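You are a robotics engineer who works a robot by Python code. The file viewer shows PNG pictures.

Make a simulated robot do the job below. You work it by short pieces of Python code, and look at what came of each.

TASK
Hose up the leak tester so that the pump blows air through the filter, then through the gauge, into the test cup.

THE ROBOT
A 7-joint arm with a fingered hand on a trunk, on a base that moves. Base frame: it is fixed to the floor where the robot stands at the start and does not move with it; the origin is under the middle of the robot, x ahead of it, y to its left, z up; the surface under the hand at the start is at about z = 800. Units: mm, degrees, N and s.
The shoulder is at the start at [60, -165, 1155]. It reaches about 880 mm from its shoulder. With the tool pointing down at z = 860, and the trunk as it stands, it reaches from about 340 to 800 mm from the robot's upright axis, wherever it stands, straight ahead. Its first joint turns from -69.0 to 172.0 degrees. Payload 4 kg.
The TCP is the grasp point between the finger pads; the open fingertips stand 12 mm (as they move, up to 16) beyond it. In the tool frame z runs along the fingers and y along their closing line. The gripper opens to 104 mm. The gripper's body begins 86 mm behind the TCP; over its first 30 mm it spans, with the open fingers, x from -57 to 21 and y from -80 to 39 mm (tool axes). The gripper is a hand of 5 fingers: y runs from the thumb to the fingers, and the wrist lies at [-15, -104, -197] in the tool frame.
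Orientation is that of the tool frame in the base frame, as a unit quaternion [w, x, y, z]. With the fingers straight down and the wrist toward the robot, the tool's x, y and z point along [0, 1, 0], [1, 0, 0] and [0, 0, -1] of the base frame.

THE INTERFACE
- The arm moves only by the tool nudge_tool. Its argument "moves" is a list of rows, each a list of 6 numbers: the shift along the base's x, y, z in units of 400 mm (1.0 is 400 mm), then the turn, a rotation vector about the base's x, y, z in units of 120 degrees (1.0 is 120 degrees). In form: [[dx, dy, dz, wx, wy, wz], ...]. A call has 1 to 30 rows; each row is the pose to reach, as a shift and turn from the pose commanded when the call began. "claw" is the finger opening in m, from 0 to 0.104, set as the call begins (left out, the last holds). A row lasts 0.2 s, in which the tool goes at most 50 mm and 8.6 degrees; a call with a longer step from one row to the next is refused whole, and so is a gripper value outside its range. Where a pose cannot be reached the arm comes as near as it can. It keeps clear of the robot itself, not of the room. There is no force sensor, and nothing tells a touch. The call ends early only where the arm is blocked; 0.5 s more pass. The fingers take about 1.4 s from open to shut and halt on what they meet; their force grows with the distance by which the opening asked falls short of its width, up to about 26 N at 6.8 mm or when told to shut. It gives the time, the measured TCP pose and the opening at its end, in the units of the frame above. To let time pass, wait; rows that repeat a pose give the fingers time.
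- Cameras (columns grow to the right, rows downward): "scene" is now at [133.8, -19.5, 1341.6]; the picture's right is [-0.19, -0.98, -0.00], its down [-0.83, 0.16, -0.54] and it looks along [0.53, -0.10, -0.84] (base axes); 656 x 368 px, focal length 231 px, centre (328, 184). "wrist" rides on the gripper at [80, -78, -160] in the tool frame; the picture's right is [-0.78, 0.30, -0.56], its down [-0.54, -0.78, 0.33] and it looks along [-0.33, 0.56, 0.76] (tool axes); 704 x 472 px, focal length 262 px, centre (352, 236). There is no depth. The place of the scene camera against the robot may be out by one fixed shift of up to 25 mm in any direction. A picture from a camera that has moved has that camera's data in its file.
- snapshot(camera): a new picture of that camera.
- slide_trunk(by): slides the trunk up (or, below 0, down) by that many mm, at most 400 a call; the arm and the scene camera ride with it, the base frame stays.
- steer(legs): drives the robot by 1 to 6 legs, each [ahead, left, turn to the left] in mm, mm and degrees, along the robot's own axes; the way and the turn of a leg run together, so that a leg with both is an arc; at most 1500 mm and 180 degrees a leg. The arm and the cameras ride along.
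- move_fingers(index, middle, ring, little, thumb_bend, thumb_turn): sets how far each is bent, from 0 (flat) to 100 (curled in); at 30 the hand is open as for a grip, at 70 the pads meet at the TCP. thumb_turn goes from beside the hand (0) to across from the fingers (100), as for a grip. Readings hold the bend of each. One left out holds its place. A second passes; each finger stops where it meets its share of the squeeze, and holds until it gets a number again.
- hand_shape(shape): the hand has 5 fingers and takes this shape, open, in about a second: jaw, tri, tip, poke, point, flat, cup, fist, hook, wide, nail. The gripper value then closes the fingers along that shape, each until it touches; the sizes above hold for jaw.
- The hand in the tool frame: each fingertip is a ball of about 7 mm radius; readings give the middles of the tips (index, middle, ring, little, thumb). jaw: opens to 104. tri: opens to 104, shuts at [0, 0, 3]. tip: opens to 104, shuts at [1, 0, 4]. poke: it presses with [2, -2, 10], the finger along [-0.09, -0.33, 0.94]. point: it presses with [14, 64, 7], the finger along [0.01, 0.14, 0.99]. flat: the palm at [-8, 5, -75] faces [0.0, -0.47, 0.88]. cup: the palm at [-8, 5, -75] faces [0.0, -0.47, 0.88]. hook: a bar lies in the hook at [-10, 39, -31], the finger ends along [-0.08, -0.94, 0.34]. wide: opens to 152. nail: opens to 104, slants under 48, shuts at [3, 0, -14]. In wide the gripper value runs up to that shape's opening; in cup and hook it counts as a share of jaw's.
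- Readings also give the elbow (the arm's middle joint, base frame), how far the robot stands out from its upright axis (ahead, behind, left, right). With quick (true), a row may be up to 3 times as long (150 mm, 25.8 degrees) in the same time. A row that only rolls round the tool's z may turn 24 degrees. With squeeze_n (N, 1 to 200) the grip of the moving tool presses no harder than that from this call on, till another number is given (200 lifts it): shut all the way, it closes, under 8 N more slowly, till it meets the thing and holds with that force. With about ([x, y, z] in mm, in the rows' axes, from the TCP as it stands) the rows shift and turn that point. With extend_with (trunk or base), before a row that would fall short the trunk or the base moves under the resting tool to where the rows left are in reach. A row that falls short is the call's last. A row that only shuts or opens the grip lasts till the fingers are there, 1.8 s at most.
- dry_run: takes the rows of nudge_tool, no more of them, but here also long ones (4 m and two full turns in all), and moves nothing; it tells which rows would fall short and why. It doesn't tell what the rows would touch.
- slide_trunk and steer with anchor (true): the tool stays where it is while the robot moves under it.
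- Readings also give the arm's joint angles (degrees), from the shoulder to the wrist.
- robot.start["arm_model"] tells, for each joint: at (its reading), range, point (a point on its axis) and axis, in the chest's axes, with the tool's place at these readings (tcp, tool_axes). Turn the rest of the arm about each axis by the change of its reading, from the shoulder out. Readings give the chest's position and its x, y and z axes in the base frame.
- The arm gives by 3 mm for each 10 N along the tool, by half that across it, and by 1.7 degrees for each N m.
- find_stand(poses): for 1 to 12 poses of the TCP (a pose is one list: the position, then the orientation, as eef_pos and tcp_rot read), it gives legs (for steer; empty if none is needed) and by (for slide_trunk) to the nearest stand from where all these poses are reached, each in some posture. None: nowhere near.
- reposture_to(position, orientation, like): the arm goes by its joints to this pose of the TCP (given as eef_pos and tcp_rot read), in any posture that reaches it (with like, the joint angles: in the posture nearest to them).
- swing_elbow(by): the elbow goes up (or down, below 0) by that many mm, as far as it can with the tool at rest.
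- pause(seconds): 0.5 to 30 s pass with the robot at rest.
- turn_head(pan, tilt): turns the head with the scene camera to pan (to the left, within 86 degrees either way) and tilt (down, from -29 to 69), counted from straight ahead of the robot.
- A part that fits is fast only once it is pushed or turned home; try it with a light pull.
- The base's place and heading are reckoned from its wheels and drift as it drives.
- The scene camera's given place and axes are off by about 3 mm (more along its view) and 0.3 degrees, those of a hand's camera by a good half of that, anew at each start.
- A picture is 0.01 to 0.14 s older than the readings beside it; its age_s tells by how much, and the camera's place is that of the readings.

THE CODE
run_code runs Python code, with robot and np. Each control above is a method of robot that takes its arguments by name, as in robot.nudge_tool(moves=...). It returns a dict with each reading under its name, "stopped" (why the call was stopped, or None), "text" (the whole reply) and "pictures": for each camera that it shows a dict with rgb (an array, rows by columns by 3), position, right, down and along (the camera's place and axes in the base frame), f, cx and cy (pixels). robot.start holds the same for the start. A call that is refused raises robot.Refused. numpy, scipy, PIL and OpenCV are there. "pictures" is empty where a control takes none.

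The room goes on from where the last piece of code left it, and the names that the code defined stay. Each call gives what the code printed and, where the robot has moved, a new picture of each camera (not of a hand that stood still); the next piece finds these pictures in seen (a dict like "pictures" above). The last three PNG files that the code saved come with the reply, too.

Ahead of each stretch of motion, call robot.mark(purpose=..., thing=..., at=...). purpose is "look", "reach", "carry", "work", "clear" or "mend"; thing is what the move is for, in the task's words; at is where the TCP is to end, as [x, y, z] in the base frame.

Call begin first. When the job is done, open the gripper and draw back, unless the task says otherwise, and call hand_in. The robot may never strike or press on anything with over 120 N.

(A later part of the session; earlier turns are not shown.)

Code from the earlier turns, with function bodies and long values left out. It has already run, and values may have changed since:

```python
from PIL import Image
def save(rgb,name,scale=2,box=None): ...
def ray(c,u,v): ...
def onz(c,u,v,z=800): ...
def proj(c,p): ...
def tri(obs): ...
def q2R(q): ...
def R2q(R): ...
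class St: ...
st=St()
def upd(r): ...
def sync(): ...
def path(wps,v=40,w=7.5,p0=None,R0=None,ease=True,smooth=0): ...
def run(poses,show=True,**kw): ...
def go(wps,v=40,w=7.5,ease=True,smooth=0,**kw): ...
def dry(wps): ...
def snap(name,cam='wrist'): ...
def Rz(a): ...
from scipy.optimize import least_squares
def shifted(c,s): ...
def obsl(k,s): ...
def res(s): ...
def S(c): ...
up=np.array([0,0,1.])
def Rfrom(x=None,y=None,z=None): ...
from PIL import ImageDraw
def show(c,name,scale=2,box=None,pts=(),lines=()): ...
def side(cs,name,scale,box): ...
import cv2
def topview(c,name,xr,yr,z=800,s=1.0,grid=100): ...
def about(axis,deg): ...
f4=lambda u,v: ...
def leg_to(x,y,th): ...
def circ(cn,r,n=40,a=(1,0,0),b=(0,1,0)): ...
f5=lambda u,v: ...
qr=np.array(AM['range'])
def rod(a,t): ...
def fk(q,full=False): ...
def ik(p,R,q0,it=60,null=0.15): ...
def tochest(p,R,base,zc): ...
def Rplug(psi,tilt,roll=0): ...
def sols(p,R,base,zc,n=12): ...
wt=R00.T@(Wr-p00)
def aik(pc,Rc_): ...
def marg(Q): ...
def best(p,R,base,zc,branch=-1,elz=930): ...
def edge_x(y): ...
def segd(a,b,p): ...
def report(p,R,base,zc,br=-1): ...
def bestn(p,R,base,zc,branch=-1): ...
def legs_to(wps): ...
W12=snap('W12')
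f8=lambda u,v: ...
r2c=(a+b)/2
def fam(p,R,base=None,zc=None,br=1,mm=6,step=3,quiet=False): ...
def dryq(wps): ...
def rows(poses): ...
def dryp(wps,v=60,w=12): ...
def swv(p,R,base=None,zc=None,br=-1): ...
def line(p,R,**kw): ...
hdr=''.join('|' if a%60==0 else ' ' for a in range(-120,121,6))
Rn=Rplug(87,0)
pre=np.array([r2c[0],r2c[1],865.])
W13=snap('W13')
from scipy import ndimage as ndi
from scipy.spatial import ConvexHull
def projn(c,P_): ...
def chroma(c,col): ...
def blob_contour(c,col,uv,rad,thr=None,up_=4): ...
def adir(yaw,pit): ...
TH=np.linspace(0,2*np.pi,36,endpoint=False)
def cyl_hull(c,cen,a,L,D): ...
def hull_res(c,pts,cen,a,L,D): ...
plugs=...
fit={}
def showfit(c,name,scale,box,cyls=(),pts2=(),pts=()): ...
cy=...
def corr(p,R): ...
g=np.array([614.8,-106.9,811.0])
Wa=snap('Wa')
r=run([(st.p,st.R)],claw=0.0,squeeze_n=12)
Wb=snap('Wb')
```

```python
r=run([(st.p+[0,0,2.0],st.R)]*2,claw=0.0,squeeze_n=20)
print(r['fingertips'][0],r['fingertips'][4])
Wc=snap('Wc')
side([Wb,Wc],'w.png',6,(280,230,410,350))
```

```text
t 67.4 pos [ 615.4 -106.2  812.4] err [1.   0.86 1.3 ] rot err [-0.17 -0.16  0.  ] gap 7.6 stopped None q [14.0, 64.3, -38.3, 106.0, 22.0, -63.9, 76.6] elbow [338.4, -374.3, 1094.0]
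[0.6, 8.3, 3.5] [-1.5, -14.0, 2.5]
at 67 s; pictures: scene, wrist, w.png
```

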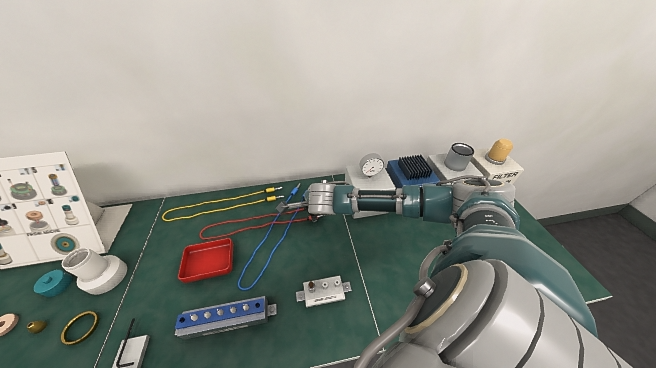

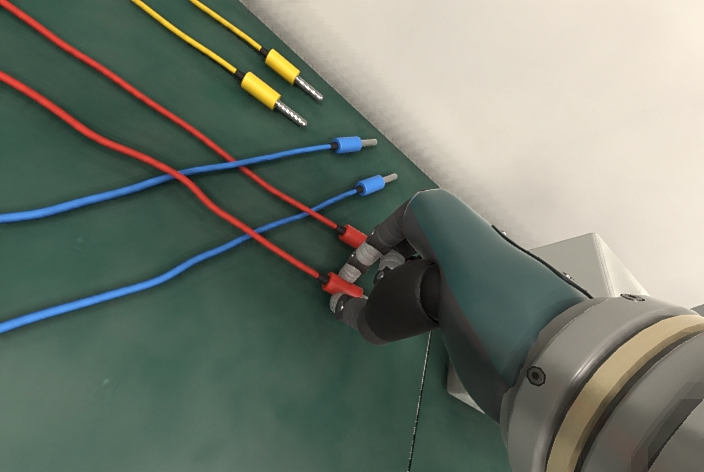

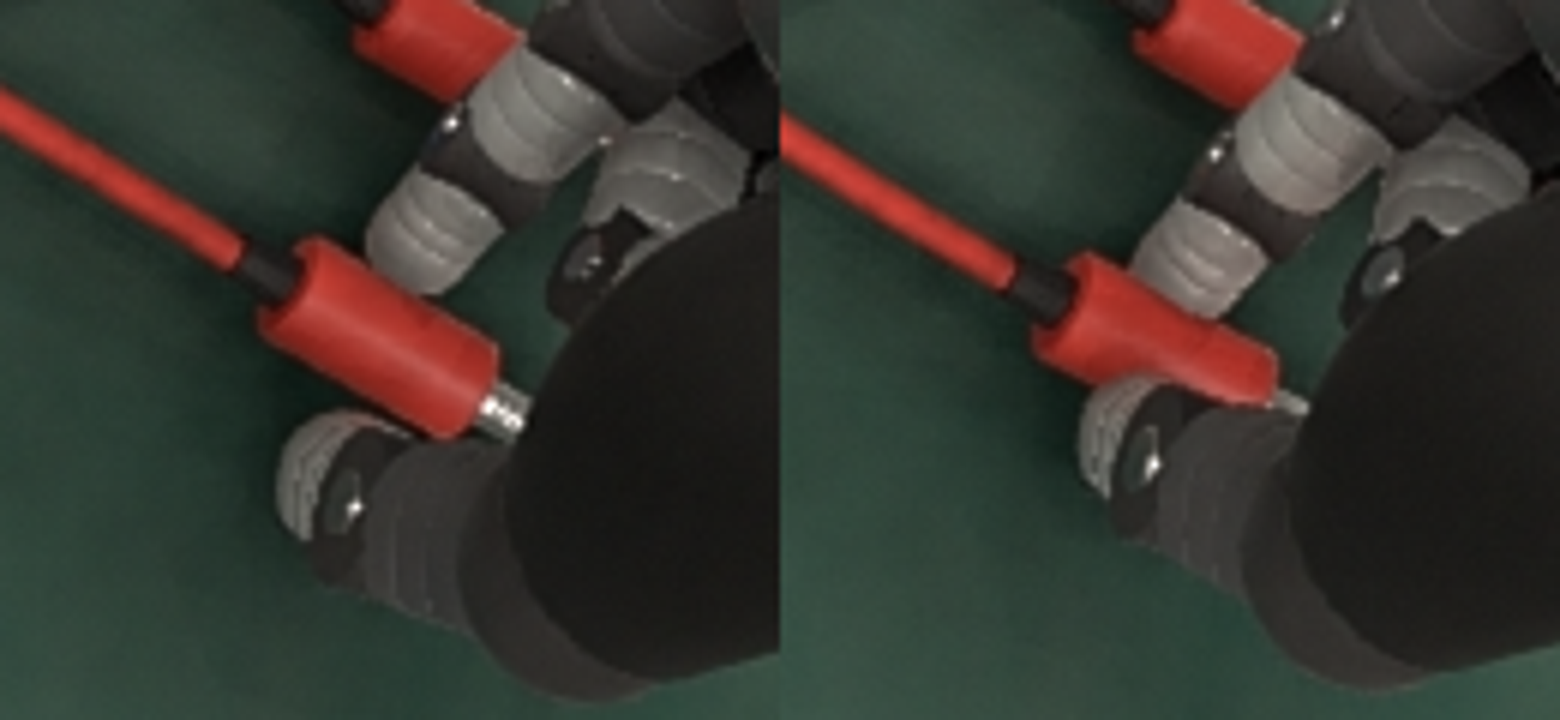

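```python
zt=812.5
Rp=Rplug(182,0)
stg=np.array([465,-450,zt])
wps=[(st.p+[-5,-3,30],st.R),([510,-190,855],Rplug(120,0)),([460,-380,850],Rplug(172,0)),(stg+[0,0,14],Rp)]
print(dryp(wps))
robot.mark(purpose="carry",thing="red hose plug, turned toward the tester",at=list(map(float,stg)))
r=go(wps,v=35,smooth=1)
print(r['fingertips'][0],r['fingertips'][4])
Wd=snap('Wd');S18=snap('S18','scene')
side([Wc,Wd],'w.png',6,(280,230,410,350))
```

```text
9 rows: every row is in reach
t 71.2 pos [ 465.2 -450.2  826.2] err [ 0.2 -0.2 -0.3] rot err [ 0.12 -0.11  0.18] gap 7.1 stopped None q [53.5, 99.6, -112.1, 67.2, -14.1, 64.7, 42.3] elbow [277.1, -449.8, 1254.5]
[0.6, 8.3, 3.5] [-0.4, -13.2, 2.9]
at 71 s; pictures: scene, wrist, w.png
```

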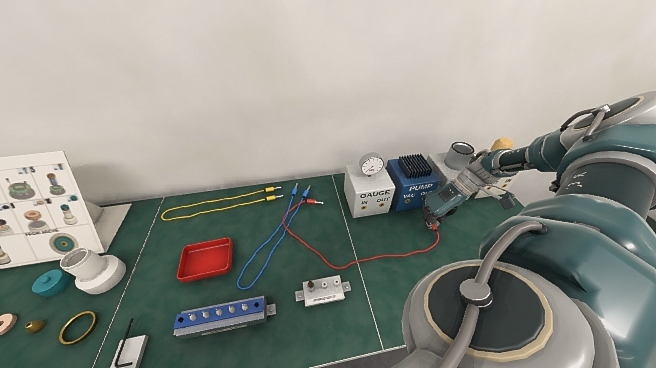

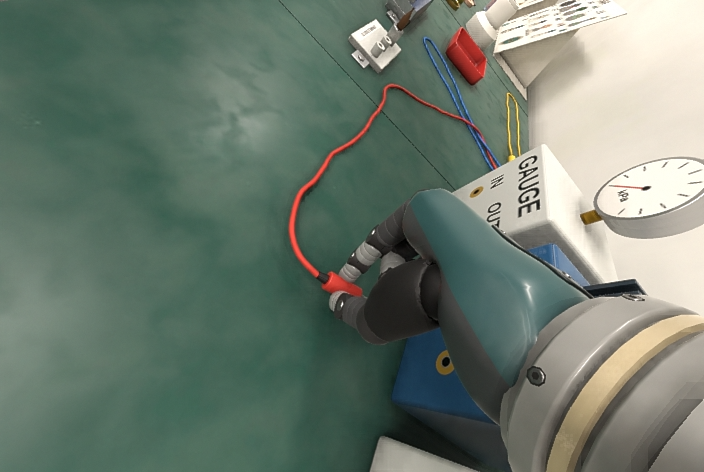

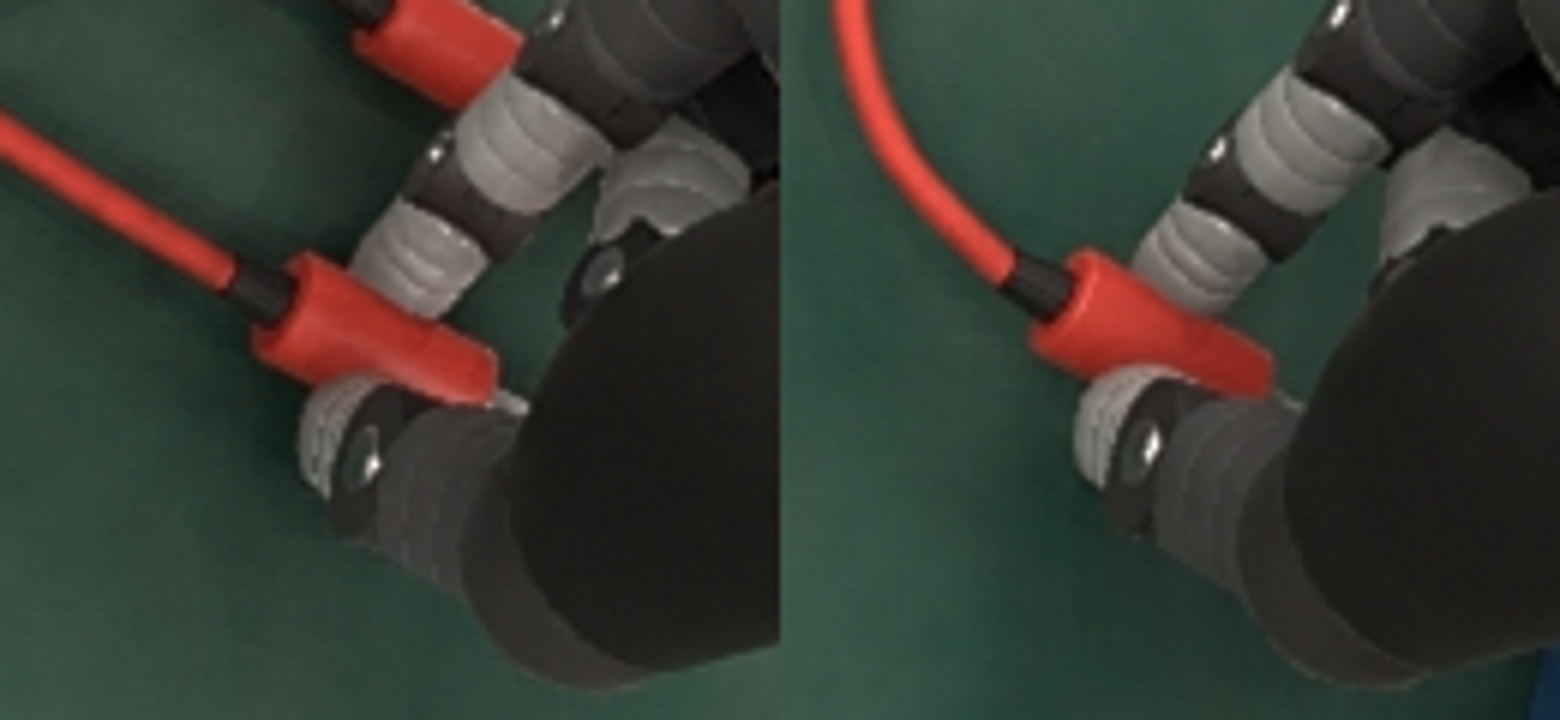

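```python
r=go([corr([465,-450,813.0],Rp)],v=10)
robot.mark(purpose="clear",thing="red hose plug",at=[465,-450,870])
p1=st.p.copy()
r=run([(p1+[0,0,1],st.R)]*2+path([(p1+[-5,10,70],st.R)],p0=p1+[0,0,1],v=30),claw=0.026)
W14=snap('W14');S19=snap('S19','scene')
topview(S(S19),'t.png',(300,850),(-800,400),s=1.3)
save(W14['rgb'],'w.png',2)
```

```text
t 72.5 pos [ 465.4 -451.2  813.4] err [ 0.6 -1.4  0.1] rot err [ 0.12 -0.11  0.24] gap 7.1 stopped None q [53.0, 97.6, -114.0, 65.5, -11.5, 64.1, 40.4] elbow [291.3, -447.0, 1250.2]
t 74.2 pos [ 460.2 -440.   883.7] err [ 0.4 -0.2  0.4] rot err [ 0.   -0.11  0.12] gap 27.2 stopped None q [56.5, 108.1, -104.3, 76.4, -24.9, 66.4, 52.5] elbow [239.9, -463.6, 1283.8]
at 74 s; pictures: scene, wrist, t.png, w.png
```

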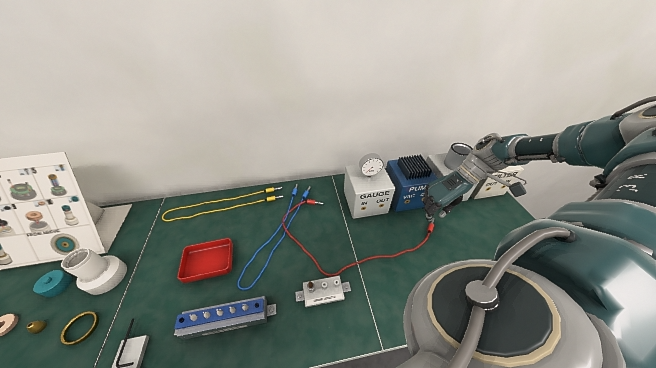

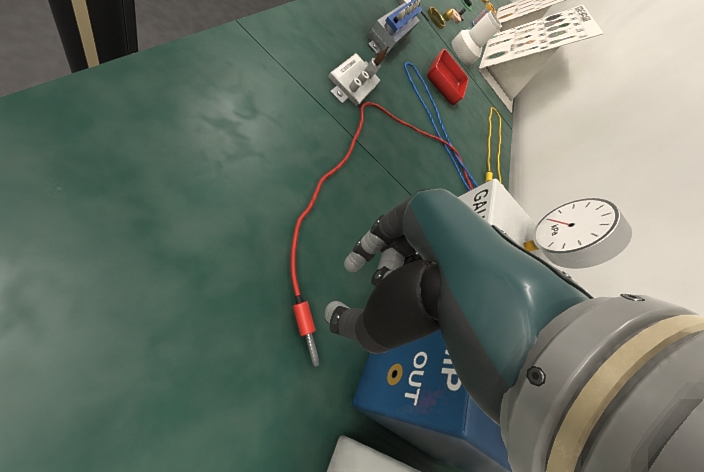

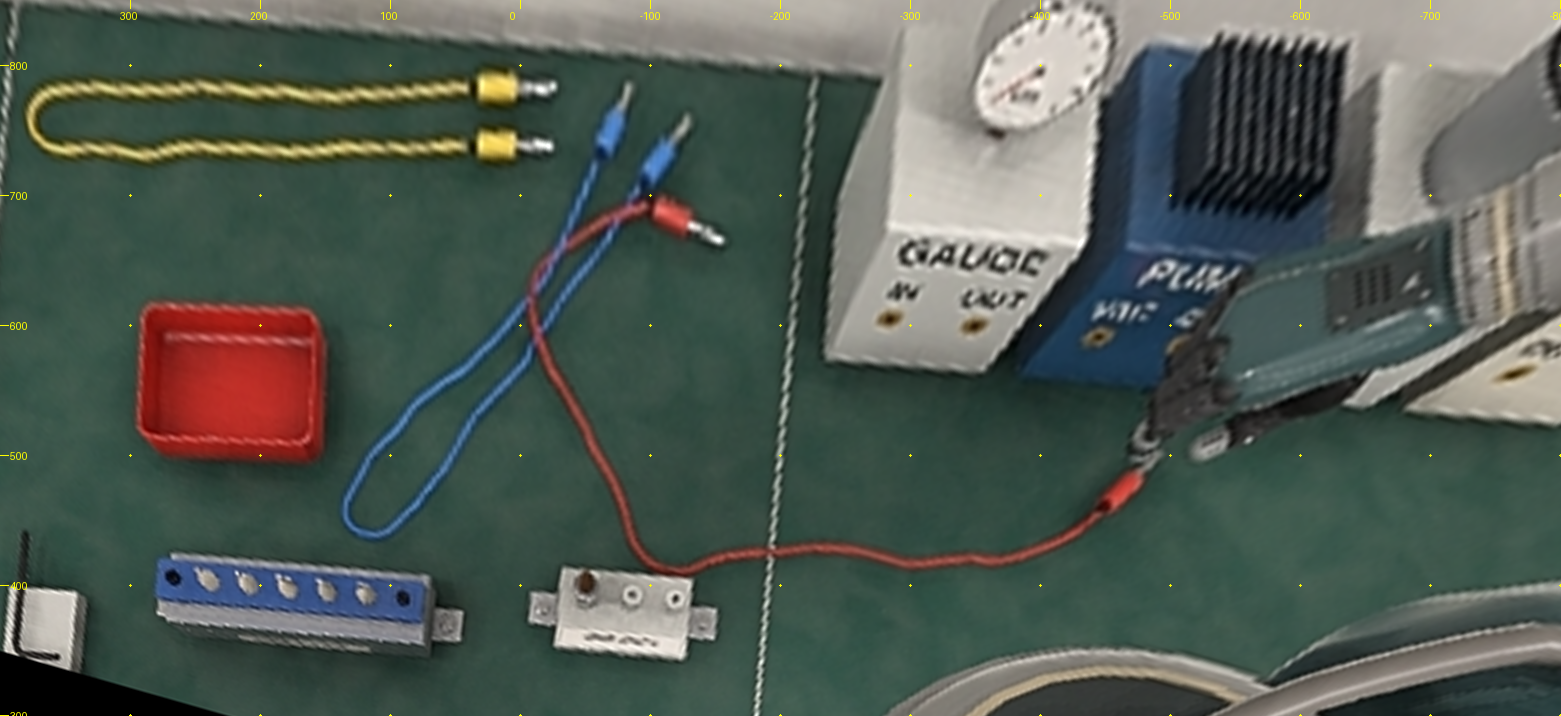

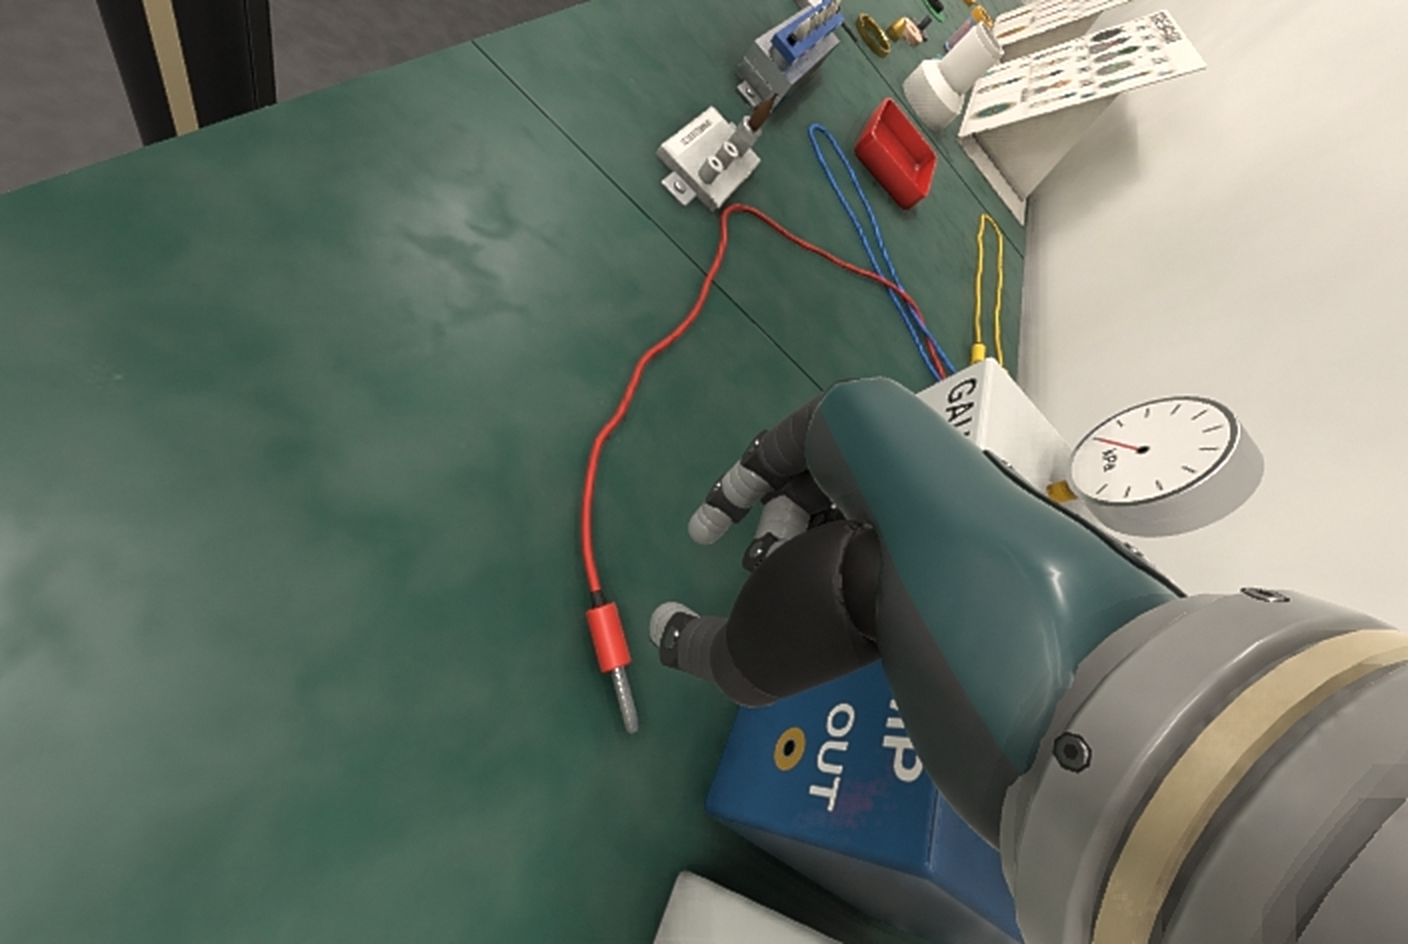

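```python
ZP=809.3;PL=27.0;PD=13.9
def fit_table(cs,col,p,yaw,z=None,rad=30):
    ob_=[]
    for c in cs:
        dist=np.linalg.norm(np.array(p)-c['position']);ob_.append((c,blob_contour(c,col,proj(c,p),rad*262/dist)))
    zz=ZP if z is None else z
    f=least_squares(lambda x:np.concatenate([hull_res(c,pts,np.r_[x[:2],zz],adir(x[2],0),PL,PD) for c,pts in ob_]),[p[0],p[1],yaw],loss='soft_l1',f_scale=0.3)
    return np.r_[f.x[:2],zz],f.x[2],f.fun.std()
pr2,yr2,s_=fit_table([W14],'r',onz(W14,304,318,ZP),-48);print(pr2,yr2,s_)
o=swv(st.mp,st.mR,br=1);print(st.r['joint angles'])
print(' '*22+hdr)
keys=[('now',st.mp,st.mR),('230',[460,-440,920],Rplug(230,10)),('270',[460,-440,920],Rplug(270,20)),('pre',pr2+[0,0,50],Rplug(yr2,35)),('pick',pr2,Rplug(yr2,35)),('mid',[460,-580,850],Rplug(-20,35,0)),('mid',[460,-580,850],Rplug(-20,35,20)),('fO 0',[510,-700,844],Rplug(-6,35,0)),('fO 25',[510,-700,844],Rplug(-6,35,25))]
for nm,p,R in keys: print(f'{nm:22s}'+line(p,R),'  ',line(p,R,br=1))
s,Q,E=swv(pr2+[0,0,150],Rplug(yr2,35))
for a in(-20,0,20,40):
    i=np.abs(s-a).argmin();print(a,np.round(Q[i]),np.round(E[i]))
```

```text
[ 468.63 -454.43  809.3 ] -45.70767777154073 0.420847085767178
[56.5, 108.1, -104.3, 76.4, -24.9, 66.4, 52.5]
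                      |         |         |         |         |
now                   77777777666666666666666666666++###+111111    ###+6666666666666666666666666++###+111111
230                   #####++66666666666666666666666666666+1111    #####++66666666666666666666666666666+1111
270                   ############+6666666666666666666666661111    ############+6666666666666666666666661111
pre                   ########################+++66666677777+11    ########################+++55555555++++11
pick                  +##########################+++++77777++##    +########################++55555555++####
mid                   #################################++111111    5555557777+++++++555555555555555555551111
mid                   #################################+1111111    ##+777777+++5555555555555555+++##+1111111
fO 0                  +++###############################++11111    +++++++777755555555555555555555+++++11111
fO 25                 333++++############################++1111    77777777++++5555555555+############++1111
-20 [ 22.   1.  65. 119. -60. -90.  86.] [274. -90. 932.]
0 [   9.    9.   56.  119.  -50. -103.   95.] [ 231. -163.  916.]
20 [  -7.   21.   47.  119.  -33. -117.  112.] [ 186. -266.  932.]
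40 [ -19.   32.   43.  119.  -16. -123.  129.] [ 167. -339.  973.]
at 74 s; pictures: none, as the robot has not moved
```

```python
nT=adir(-6,0);lT=np.cross(up,nT);oT=np.array([575,-235,0.])
def sd_box(P_,lo,hi):
    d=np.maximum(np.array(lo)-P_,P_-np.array(hi));return np.linalg.norm(np.maximum(d,0),axis=1)+np.minimum(d.max(1),0)
def clearance(P_):
    L=np.c_[(P_-oT)@nT,(P_-oT)@lT,P_[:,2]]
    return np.stack([sd_box(L,[0,-580,700],[130,5,926]),sd_box(L,[20,-560,700],[105,-20,1015]),sd_box(L,[-356,-600,760],[230,2500,801]),222-L[:,0],
        sd_box(P_,[350,-155,700],[425,-5,880]),sd_box(P_,[350,45,700],[430,285,880])],1)
hand_sph=[([0,14,3],8),([0,-14,3],9),([0,32,-25],11),([0,-35,-25],12),([-10,20,-28],10),([-27,15,-35],10),([-42,10,-48],10),([5,25,-70],16),([-40,15,-80],18),([0,-40,-70],20),([-17,-35,-110],40),([-15,-70,-152],42),([-15,-104,-197],52),([86,-88,-174],27),([40,-85,-170],10)]
hs_p=np.array([h[0] for h in hand_sph],float);hs_r=np.array([h[1] for h in hand_sph],float)
def body_clear(q,base=None,zc=None):
    base=base or tuple(st.r['robot x, y, heading']);ch=np.array(st.r['chest position'])
    p,R,ps,ax=fk(q,True);B=Rz(base[2])
    Pn=np.r_[p+hs_p@R.T,[ps[3]+(ps[5]-ps[3])*t for t in np.linspace(0,.8,5)]];rr=np.r_[hs_r,[58,55,45,42,45]]
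    Pw=B.apply(Pn)+ch
    C=clearance(Pw)-rr[:,None]
    return C.min(),np.unravel_index(C.argmin(),C.shape),B.apply(p)+ch
def jpath(q0,q1,n=11):
    for t in np.linspace(0,1,n):
        c,ix,p=body_clear(np.array(q0)*(1-t)+np.array(q1)*t);print(f'  {t:.1f} clear {c:.0f}',[int(i) for i in ix],np.round(p))
def qat(p,R,a,br=-1):
    s,Q,E=swv(p,R,br=br);return Q[np.abs(s-a).argmin()]
Rg=Rplug(yr2,35)
for br in(-1,1):
    q1=qat(pr2+[0,0,130],Rg,-12,br);print(q1);jpath(st.r['joint angles'],q1)
```

```text
[ 15.44   2.58  61.73 117.5  -55.04 -93.21  92.38]
  0.0 clear 43 [6, 0] [ 461. -439.  888.]
  0.1 clear -45 [6, 1] [ 597. -316.  894.]
  0.2 clear 6 [10, 1] [ 695. -172.  942.]
  0.3 clear 53 [1, 3] [ 751.  -45. 1030.]
  0.4 clear 34 [1, 3] [ 779.   26. 1145.]
  0.5 clear 22 [1, 3] [ 791.   19. 1253.]
  0.6 clear 9 [0, 3] [ 795.  -64. 1317.]
  0.7 clear 8 [0, 3] [ 782. -194. 1306.]
  0.8 clear 42 [15, 4] [ 733. -329. 1218.]
  0.9 clear 20 [15, 4] [ 629. -426. 1080.]
  1.0 clear 39 [16, 4] [ 471. -457.  941.]
[ 15.44   2.58  61.73 117.5  124.96  93.21 -87.62]
  0.0 clear 43 [6, 0] [ 461. -439.  888.]
  0.1 clear -10 [10, 1] [ 561. -251.  946.]
  0.2 clear 28 [13, 1] [ 596.  -88. 1054.]
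  0.3 clear 74 [12, 1] [ 589.    5. 1193.]
  0.4 clear 114 [18, 1] [ 573.    8. 1328.]
  0.5 clear 121 [17, 1] [ 570.  -69. 1418.]
  0.6 clear 121 [16, 1] [ 583. -191. 1432.]
  0.7 clear 94 [15, 4] [ 596. -317. 1366.]
  0.8 clear 42 [15, 4] [ 589. -411. 1239.]
  0.9 clear 20 [15, 4] [ 549. -457. 1085.]
  1.0 clear 39 [16, 4] [ 471. -457.  941.]
at 74 s; pictures: none, as the robot has not moved
```

```python
def clr_line(p,R,dz=0):
    zc=st.r['chest position'][2]+dz
    o=swv(p,R,zc=zc)
    if o is None: return 'out of reach'
    s,Q,E=o;t=''
    old=st.r['chest position'];st.r['chest position']=[old[0],old[1],zc]
    for a in range(-45,76,15):
        i=np.abs(s-a).argmin();mg=np.minimum(Q[i]-qr[:,0],qr[:,1]-Q[i]).min()
        pp,Rm,ps,ax=fk(Q[i],True);B=Rz(st.r['robot x, y, heading'][2])
        Pw=B.apply([ps[3]+(ps[5]-ps[3])*t_ for t_ in np.linspace(0,1,6)])+st.r['chest position']
        t+=f' {a}:m{mg:.0f}/c{(clearance(Pw)-np.array([58,55,45,42,45,52])[:,None]).min():.0f}'
    st.r['chest position']=old
    return t
for dz in(0,50):
  for nm,p,R in [('pick',pr2,Rg),('fO',[510,-700,844],Rplug(-6,35,15)),('fI',[505,-765,844],Rplug(-6,35,15)),('gI',[560,-266,844],Rplug(-6,35,15)),('pO',[540,-485,844],Rplug(-6,35,15))]:
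    print(dz,nm,clr_line(p,R,dz))
pre=pr2+[0,0,50]
w1=[([470,-400,900],Rplug(160,0)),([490,-340,900],Rplug(100,5)),([480,-370,890],Rplug(30,28))]
print(dryp(w1))
print(dryp(w1+[(pre,Rg),(pr2,Rg)]))
print(dryp(w1+[(pre,Rg),(pr2,Rg),([470,-680,850],Rplug(-6,35,15))]))
for p,R in w1: print(line(p,R),line(p,R,br=1))
```

```text
0 pick  -45:m14/c31 -30:m15/c20 -15:m18/c24 0:m25/c54 15:m22/c64 30:m14/c66 45:m11/c66 60:m9/c66 75:m1/c66
0 fO  -45:m32/c107 -30:m40/c107 -15:m45/c107 0:m53/c107 15:m55/c107 30:m45/c108 45:m38/c108 60:m26/c109 75:m19/c109
0 fI  -45:m19/c105 -30:m30/c105 -15:m32/c105 0:m32/c105 15:m32/c105 30:m32/c106 45:m32/c106 60:m31/c107 75:m25/c107
0 gI  -45:m0/c66 -30:m4/c59 -15:m13/c55 0:m21/c55 15:m26/c70 30:m25/c87 45:m23/c93 60:m23/c93 75:m7/c93
0 pO  -45:m31/c31 -30:m30/c18 -15:m31/c53 0:m33/c55 15:m38/c75 30:m42/c101 45:m36/c101 60:m28/c102 75:m15/c102
50 pick  -45:m14/c60 -30:m15/c50 -15:m19/c52 0:m23/c65 15:m27/c65 30:m22/c66 45:m17/c66 60:m10/c66 75:m-4/c66
50 fO  -45:m29/c106 -30:m36/c106 -15:m46/c107 0:m50/c107 15:m50/c107 30:m48/c108 45:m39/c108 60:m33/c109 75:m24/c109
50 fI out of reach
50 gI  -45:m-1/c94 -30:m5/c81 -15:m10/c76 0:m20/c77 15:m28/c85 30:m32/c93 45:m31/c93 60:m19/c93 75:m8/c93
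50 pO  -45:m30/c77 -30:m29/c63 -15:m29/c76 0:m31/c100 15:m35/c101 30:m39/c101 45:m39/c101 60:m32/c102 75:m21/c102
13 rows: every row is in reach
21 rows: would fall short: row 20, 21 (row 20: joint 2, 3 at its end (1 is at the shoulder); short by 13.0 mm and 13.0 degrees; another posture of the arm reaches the last pose; with extend_with the robot looks for a place from which the rows are in reach)
24 rows: would fall short: row 19, 20, 21 (row 19: joint 2, 3 at its end (1 is at the shoulder); short by 10.0 mm and 10.0 degrees; another posture of the arm reaches the last pose; with extend_with the robot looks for a place from which the rows are in reach)
77777666666666666666666666++#####+1111111 ###+6666666666666666666666++#####+1111111
######+++6666666666+++###########+1111111 ######+++6655555566+++###+++7777777111111
################################+11111111 55555555555555555555555555555555555111111
at 74 s; pictures: scene, wrist
```

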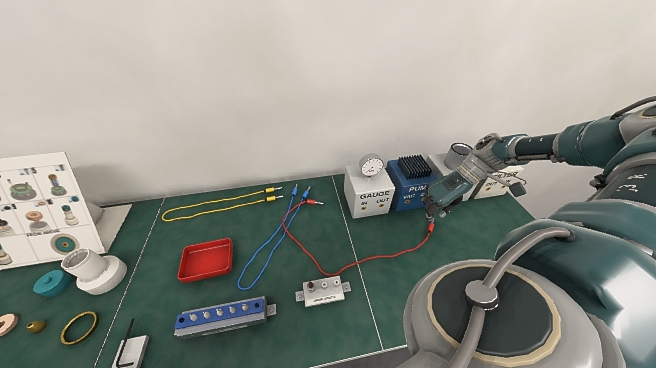

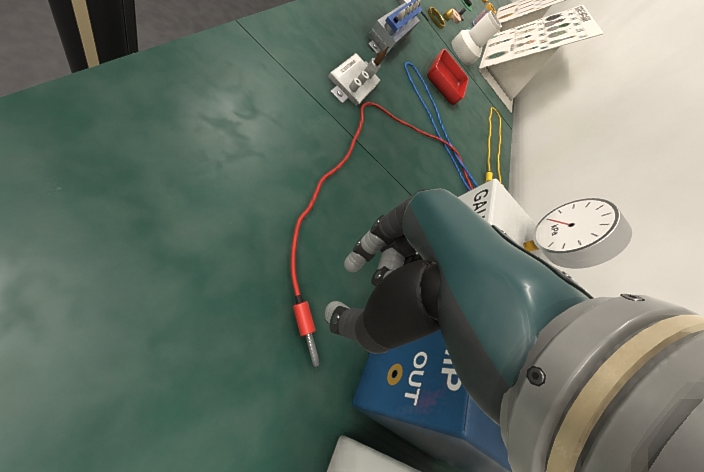

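```python
tail=[(pre,Rg),(pr2,Rg),([500,-485,844],Rplug(-6,35,0))]
cands={
'A':[([460,-380,880],Rplug(172,0)),([510,-190,885],Rplug(120,0)),([540,-200,885],Rplug(80,5)),([490,-350,870],Rplug(20,28))],
'B':[([470,-370,875],Rplug(165,0)),([520,-260,875],Rplug(115,0)),([490,-350,870],Rplug(20,28))],
'C':[([470,-400,875],Rplug(150,0)),([480,-380,875],Rplug(100,0)),([480,-400,870],Rplug(20,28))],
'D':[([480,-400,880],Rplug(150,0,10)),([490,-350,880],Rplug(100,0,10)),([480,-400,870],Rplug(20,28))],
}
for k,w in cands.items(): print(k,dryp(w+tail,v=70,w=12)[:220])
```

```text
A 24 rows: would fall short: row 18, 19, 20, 21, 22, 23 (row 18: joint 3, 7 at its end (1 is at the shoulder); short by 17.0 mm and 11.0 degrees; another posture of the arm reaches the last pose; with extend_with the robot
B 24 rows: would fall short: row 18, 19, 20, 21, 22, 23 (row 18: joint 3, 7 at its end (1 is at the shoulder); short by 18.0 mm and 12.0 degrees; another posture of the arm reaches the last pose; with extend_with the robot
C 24 rows: would fall short: row 20, 21, 22 (row 20: joint 2, 3 at its end (1 is at the shoulder); short by 14.0 mm and 11.0 degrees; another posture of the arm reaches the last pose; with extend_with the robot looks for a
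D 24 rows: would fall short: row 20, 21, 22 (row 20: joint 2, 3 at its end (1 is at the shoulder); short by 11.0 mm and 12.0 degrees; another posture of the arm reaches the last pose; with extend_with the robot looks for a
at 74 s; pictures: scene, wrist
```

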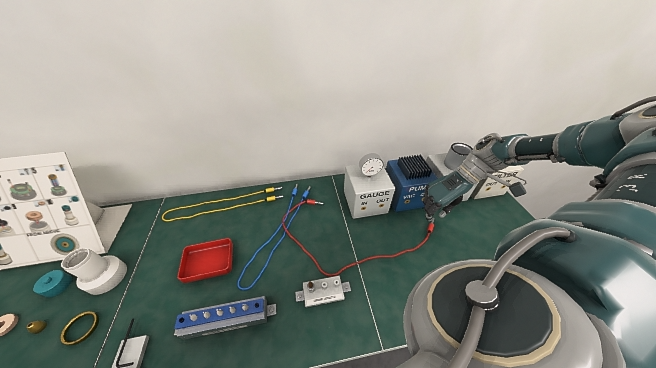

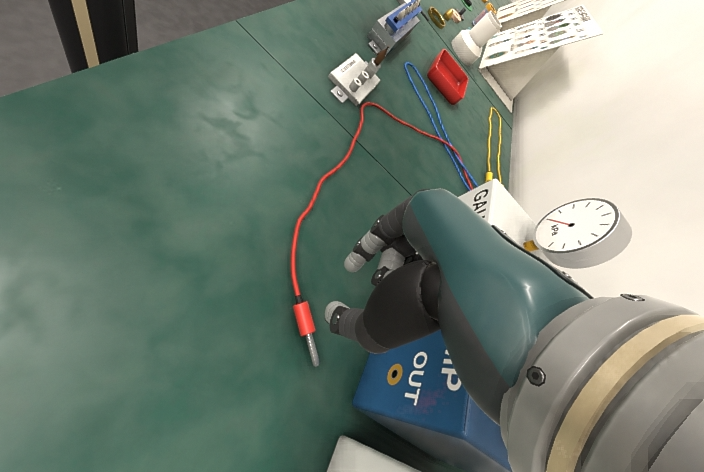

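```python
robot.mark(purpose="reach",thing="red hose plug",at=list(map(float,pr2)))
r=go([([470,-370,878],Rplug(165,0)),([520,-260,878],Rplug(115,0)),([500,-320,875],Rplug(55,18))],w=8.2,smooth=1)
W15=snap('W15')
print(line(st.mp,st.mR));print(clr_line(st.mp,st.mR))
```

```text
t 78.1 pos [ 500.7 -320.5  876.4] err [ 0.7 -0.5  1.4] rot err [-0.04  0.1  -0.25] gap 27.3 stopped None q [36.8, 111.8, -93.9, 125.6, 0.0, -39.9, 150.9] elbow [245.3, -455.1, 1323.6]
################################++1111111
 -45:m16/c38 -30:m16/c48 -15:m18/c51 0:m19/c65 15:m19/c89 30:m19/c121 45:m19/c147 60:m19/c166 75:m11/c166
at 78 s; pictures: scene, wrist
```

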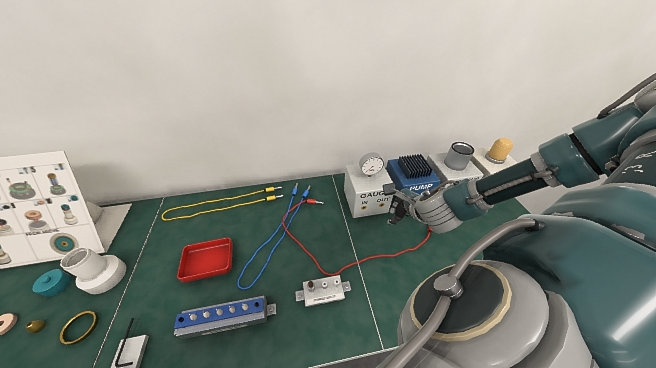

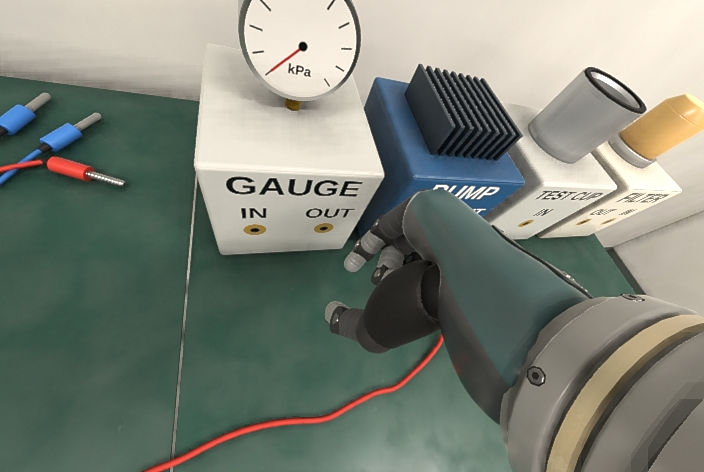

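```python
s,Q,E=swv(st.mp,st.mR)
for a in(0,10,20,30,40): i=np.abs(s-a).argmin();print(a,np.round(Q[i]),np.round(E[i]))
i=np.abs(s-22).argmin()
r=robot.swing_elbow(by=float(E[i][2]-st.r['elbow'][2]));upd(r);print(r['eef_pos'],r['joint angles'],r['elbow'],r['stopped'])
print(dryp([(pre,Rg),(pr2,Rg),([470,-680,850],Rplug(-6,35,15))]))
```

```text
0 [ -2.  -0.  67. 125.  17. -86.   9.] [ 144. -153.  899.]
10 [ -7.   2.  64. 125.  20. -84.  14.] [ 127. -177.  901.]
20 [-16.   7.  59. 125.  23. -80.  25.] [  97. -226.  914.]
30 [-25.  13.  54. 125.  26. -75.  35.] [  74. -276.  936.]
40 [-29.  16.  52. 125.  27. -73.  40.] [  66. -300.  951.]
Traceback (most recent call last):
  File "code49", line 5, in <module>
    r=robot.swing_elbow(by=float(E[i][2]-st.r['elbow'][2]));upd(r);print(r['eef_pos'],r['joint angles'],r['elbow'],r['stopped'])
Refused: -409.8750950038177 is not a number from -400 to 400
at 78 s; pictures: none, as the robot has not moved
```

```python
q0=np.array(st.r['joint angles'])
def jeval(q0,q1,n=15):
    cs=[];ps=[]
    for t in np.linspace(0,1,n):
        c,ix,p=body_clear(q0*(1-t)+q1*t);cs.append(c);ps.append(p)
    ps=np.array(ps);d=ps[-1]-ps[0];L=np.linalg.norm(d)
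    dev=max(segd(ps[0],ps[-1],p[None]) for p in ps)
    return min(cs),dev,min(ps[0,2],ps[-1,2])-ps[:,2].min(),np.linalg.norm(np.diff(ps,axis=0),axis=1).sum()
out=[]
for p in([480,-400,900],[500,-340,900],[530,-300,900],[500,-380,950],[470,-440,900],[540,-260,920]):
  for psi,tl in((40,22),(10,30),(-20,33),(-46,35)):
    R=Rplug(psi,tl);s,Q,E=swv(p,R)
    for a in(0,15,30,45,60):
        i=np.abs(s-a).argmin();q1=Q[i];mg=np.minimum(q1-qr[:,0],qr[:,1]-q1).min()
        if mg<8: continue
        c,dev,sink,L=jeval(q0,q1)
        out.append((c,dev,sink,L,p,psi,tl,a,np.round(q1)))
good=[o for o in out if o[0]>25 and o[1]<180 and o[2]<40]
good.sort(key=lambda o:o[3])
for o in good[:14]: print(np.round(o[:4]),o[4:])
print()
for o in [o for o in good if o[7]<=30][:10]: print(np.round(o[:4]),o[4:])
```

```text
at 78 s; pictures: none, as the robot has not moved
```

```python
out.sort(key=lambda o:o[1])
for o in out[:10]: print(np.round(o[:4]),o[4:])
# elbow circle against the shoulder's singular direction
B=Rz(st.r['robot x, y, heading'][2]);ch=np.array(st.r['chest position'])
def minJ2(p,R):
    s,Q,E=swv(p,R);k=(s>0)&(s<130);i=np.where(k)[0][Q[k,1].argmax()]
    j=np.abs(s-(s[i]-25)).argmin()
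    return np.round(Q[i,1]),np.round(s[i]),np.round(Q[j]),np.round(p+R.apply(wt))
for p,psi,tl in[([500,-320,876],55,18),([540,-260,880],55,18),([560,-200,880],60,10),([520,-330,870],10,25),([490,-400,860],-10,30),([480,-430,860],-25,32),([520,-260,878],115,0),([500,-380,860],0,15),([500,-380,840],0,25)]:
    print(p,psi,tl,minJ2(np.array(p,float),Rplug(psi,tl)))
```

```text
[ -5. 172.   0. 426.] ([540, -260, 920], 10, 30, 60, array([ -28.,   46.,   18.,  131.,    3., -102.,  128.]))
[ -2. 209.   0. 500.] ([540, -260, 920], 40, 22, 60, array([-37.,  41.,  34., 131.,  17., -81.,  91.]))
[ -9. 226.   0. 553.] ([540, -260, 920], 10, 30, 45, array([ -21.,   31.,   22.,  131.,   -7., -101.,  111.]))
[ -4. 230.   0. 501.] ([530, -300, 900], 10, 30, 60, array([-36.,  40.,  26., 129.,   2., -93., 123.]))
[-12. 243.   0. 587.] ([480, -400, 900], -20, 33, 60, array([ -39.,   36.,   34.,  126.,   -1., -105.,  138.]))
[ -1. 248.   0. 600.] ([540, -260, 920], 40, 22, 45, array([-26.,  28.,  36., 131.,  12., -86.,  75.]))
[-19. 260.   0. 669.] ([470, -440, 900], -20, 33, 60, array([-41.,  31.,  42., 124.,  -1., -98., 132.]))
[-11. 261.   2. 565.] ([530, -300, 900], 40, 22, 60, array([-41.,  35.,  40., 128.,  18., -73.,  85.]))
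[  2. 263.   0. 647.] ([540, -260, 920], 10, 30, 30, array([-16.,  22.,  25., 131., -13., -99., 100.]))
[  4. 277.   0. 677.] ([540, -260, 920], 40, 22, 30, array([-18.,  20.,  39., 131.,   9., -88.,  64.]))
[500, -320, 876] 55 18 (np.float64(65.0), np.float64(129.0), array([-82.,  54.,  49., 125.,  21., -45., 103.]), array([ 371., -322., 1059.]))
[540, -260, 880] 55 18 (np.float64(76.0), np.float64(125.0), array([-73.,  66.,  42., 125.,  20., -55., 111.]), array([ 411., -262., 1063.]))
[560, -200, 880] 60 10 (np.float64(87.0), np.float64(110.0), array([-36.,  68.,  14., 124.,  24., -72.,  98.]), array([ 445., -190., 1072.]))
[520, -330, 870] 10 25 (np.float64(81.0), np.float64(125.0), array([-66.,  68.,  32., 125.,  18., -82., 153.]), array([ 406., -244., 1042.]))
[490, -400, 860] -10 30 (np.float64(77.0), np.float64(125.0), array([-67.,  62.,  32., 121.,  17., -87., 165.]), array([ 398., -278., 1023.]))
[480, -430, 860] -25 32 (np.float64(78.0), np.float64(125.0), array([-64.,  63.,  31., 117.,  23., -94., 176.]), array([ 418., -286., 1019.]))
[520, -260, 878] 115 0 (np.float64(71.0), np.float64(129.0), array([-83.,  64.,  54., 118.,  59., -30.,  21.]), array([ 432., -318., 1075.]))
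[500, -380, 860] 0 15 (np.float64(79.0), np.float64(127.0), array([-70.,  69.,  38., 118.,  31., -86., 149.]), array([ 434., -276., 1047.]))
[500, -380, 840] 0 25 (np.float64(79.0), np.float64(125.0), array([-64.,  63.,  28., 119.,  16., -82., 156.]), array([ 403., -276., 1012.]))
at 78 s; pictures: none, as the robot has not moved
```

```python
pr1,yr1,s_=fit_table([W15],'r',onz(W15,70,169,ZP),-115);print(pr1,yr1,s_)
print(fit_table([W15],'b',onz(W15,60,137,ZP),-35),fit_table([W15],'b',onz(W15,17,119,ZP),-25))
Rn1=Rplug(yr1+180,0)
for h in(60,90):
  p=pr1+[0,0,h];s,Q,E=swv(p,Rn1)
  for a in(30,45,60,75):
    i=np.abs(s-a).argmin();print(h,a,np.round(Q[i]),np.round(E[i]),np.round(jeval(q0,Q[i])))
```

```text
[ 673.98 -119.19  809.3 ] -116.59431914704112 0.3619224563728347
(array([ 713.59, -107.71,  809.3 ]), np.float64(-38.290584623375516), np.float64(0.36785875099569687)) (array([734.8 , -72.33, 809.3 ]), np.float64(-27.136160826741005), np.float64(1.453235306724763))
60 30 [ 15.  29.   2.  98.  -0. -91.  52.] [ 308. -233.  959.] [-22. 106.   0. 447.]
60 45 [ 15.  38.  -7.  98.   7. -90.  61.] [ 323. -271.  986.] [-23.  70.   0. 375.]
60 60 [ 20.  51. -22.  98.  19. -87.  75.] [ 350. -315. 1039.] [-35.  43.   0. 306.]
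60 75 [ 27.  59. -37.  98.  25. -84.  84.] [ 369. -332. 1081.] [-36.  44.   0. 288.]
90 30 [ 17.  30.   2. 100.   0. -95.  50.] [ 318. -232.  965.] [-21.  96.   0. 443.]
90 45 [ 18.  44. -10. 100.  13. -94.  65.] [ 340. -288. 1009.] [-21.  47.   0. 341.]
90 60 [ 22.  52. -21. 100.  20. -91.  74.] [ 356. -317. 1048.] [-34.  37.   0. 302.]
90 75 [ 35.  64. -45. 100.  31. -85.  86.] [ 381. -341. 1114.] [-45.  46.   0. 286.]
at 78 s; pictures: none, as the robot has not moved
```

```python
robot.mark(purpose="reach",thing="red hose, other plug",at=list(map(float,pr1)))
w=[([520,-200,890],Rplug(60,10)),([600,-125,895],Rn1)]
print(dryp(w+[(pr1+[0,0,50],Rn1),(pr1,Rn1)]))
r=go(w,smooth=1)
W16=snap('W16')
q0=np.array(st.r['joint angles'])
p=pr1+[0,0,50];s,Q,E=swv(p,Rn1)
for a in(45,60,75,90):
    i=np.abs(s-a).argmin();print(a,np.round(Q[i]),np.round(E[i]),np.round(jeval(q0,Q[i])))
```

```text
7 rows: every row is in reach
t 80.7 pos [ 600.3 -125.5  895. ] err [ 0.3 -0.5  0. ] rot err [ 0.   -0.    0.09] gap 27.3 stopped None q [47.3, 74.2, -68.2, 116.1, 34.2, -84.5, 103.4] elbow [377.7, -377.5, 1171.6]
45 [ 15.  38.  -7.  97.   7. -89.  62.] [ 320. -271.  985.] [ 46.  81.   0. 192.]
60 [ 19.  51. -23.  97.  18. -86.  75.] [ 348. -313. 1038.] [ 46.  41.   0. 123.]
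75 [ 27.  58. -37.  97.  25. -82.  84.] [ 368. -331. 1079.] [46. 20.  0. 96.]
90 [ 49.  66. -70.  97.  34. -76.  96.] [ 397. -338. 1145.] [46.  1.  0. 85.]
at 81 s; pictures: scene, wrist
```

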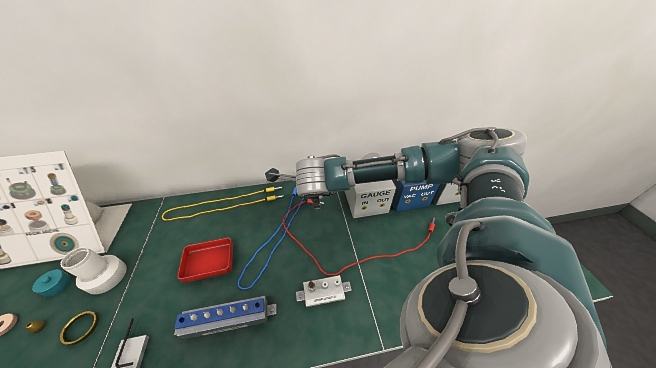

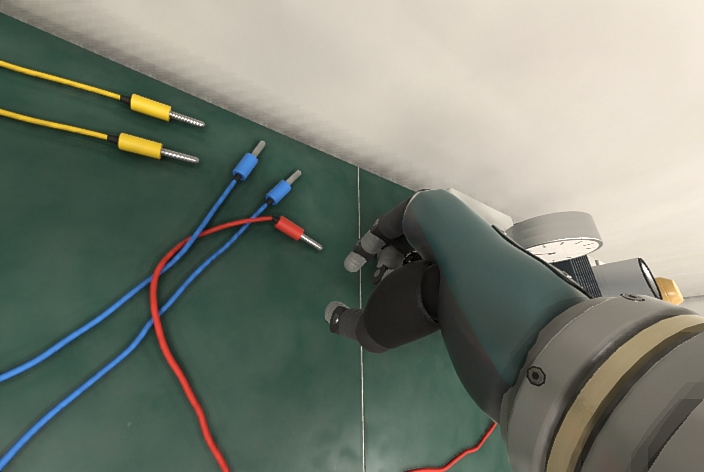

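```python
save(W16['rgb'],'w.png',7,(120,130,335,350))
save(W13['rgb'],'w2.png',7,(130,160,320,290))
```

```text
at 81 s; pictures: w.png, w2.png
```

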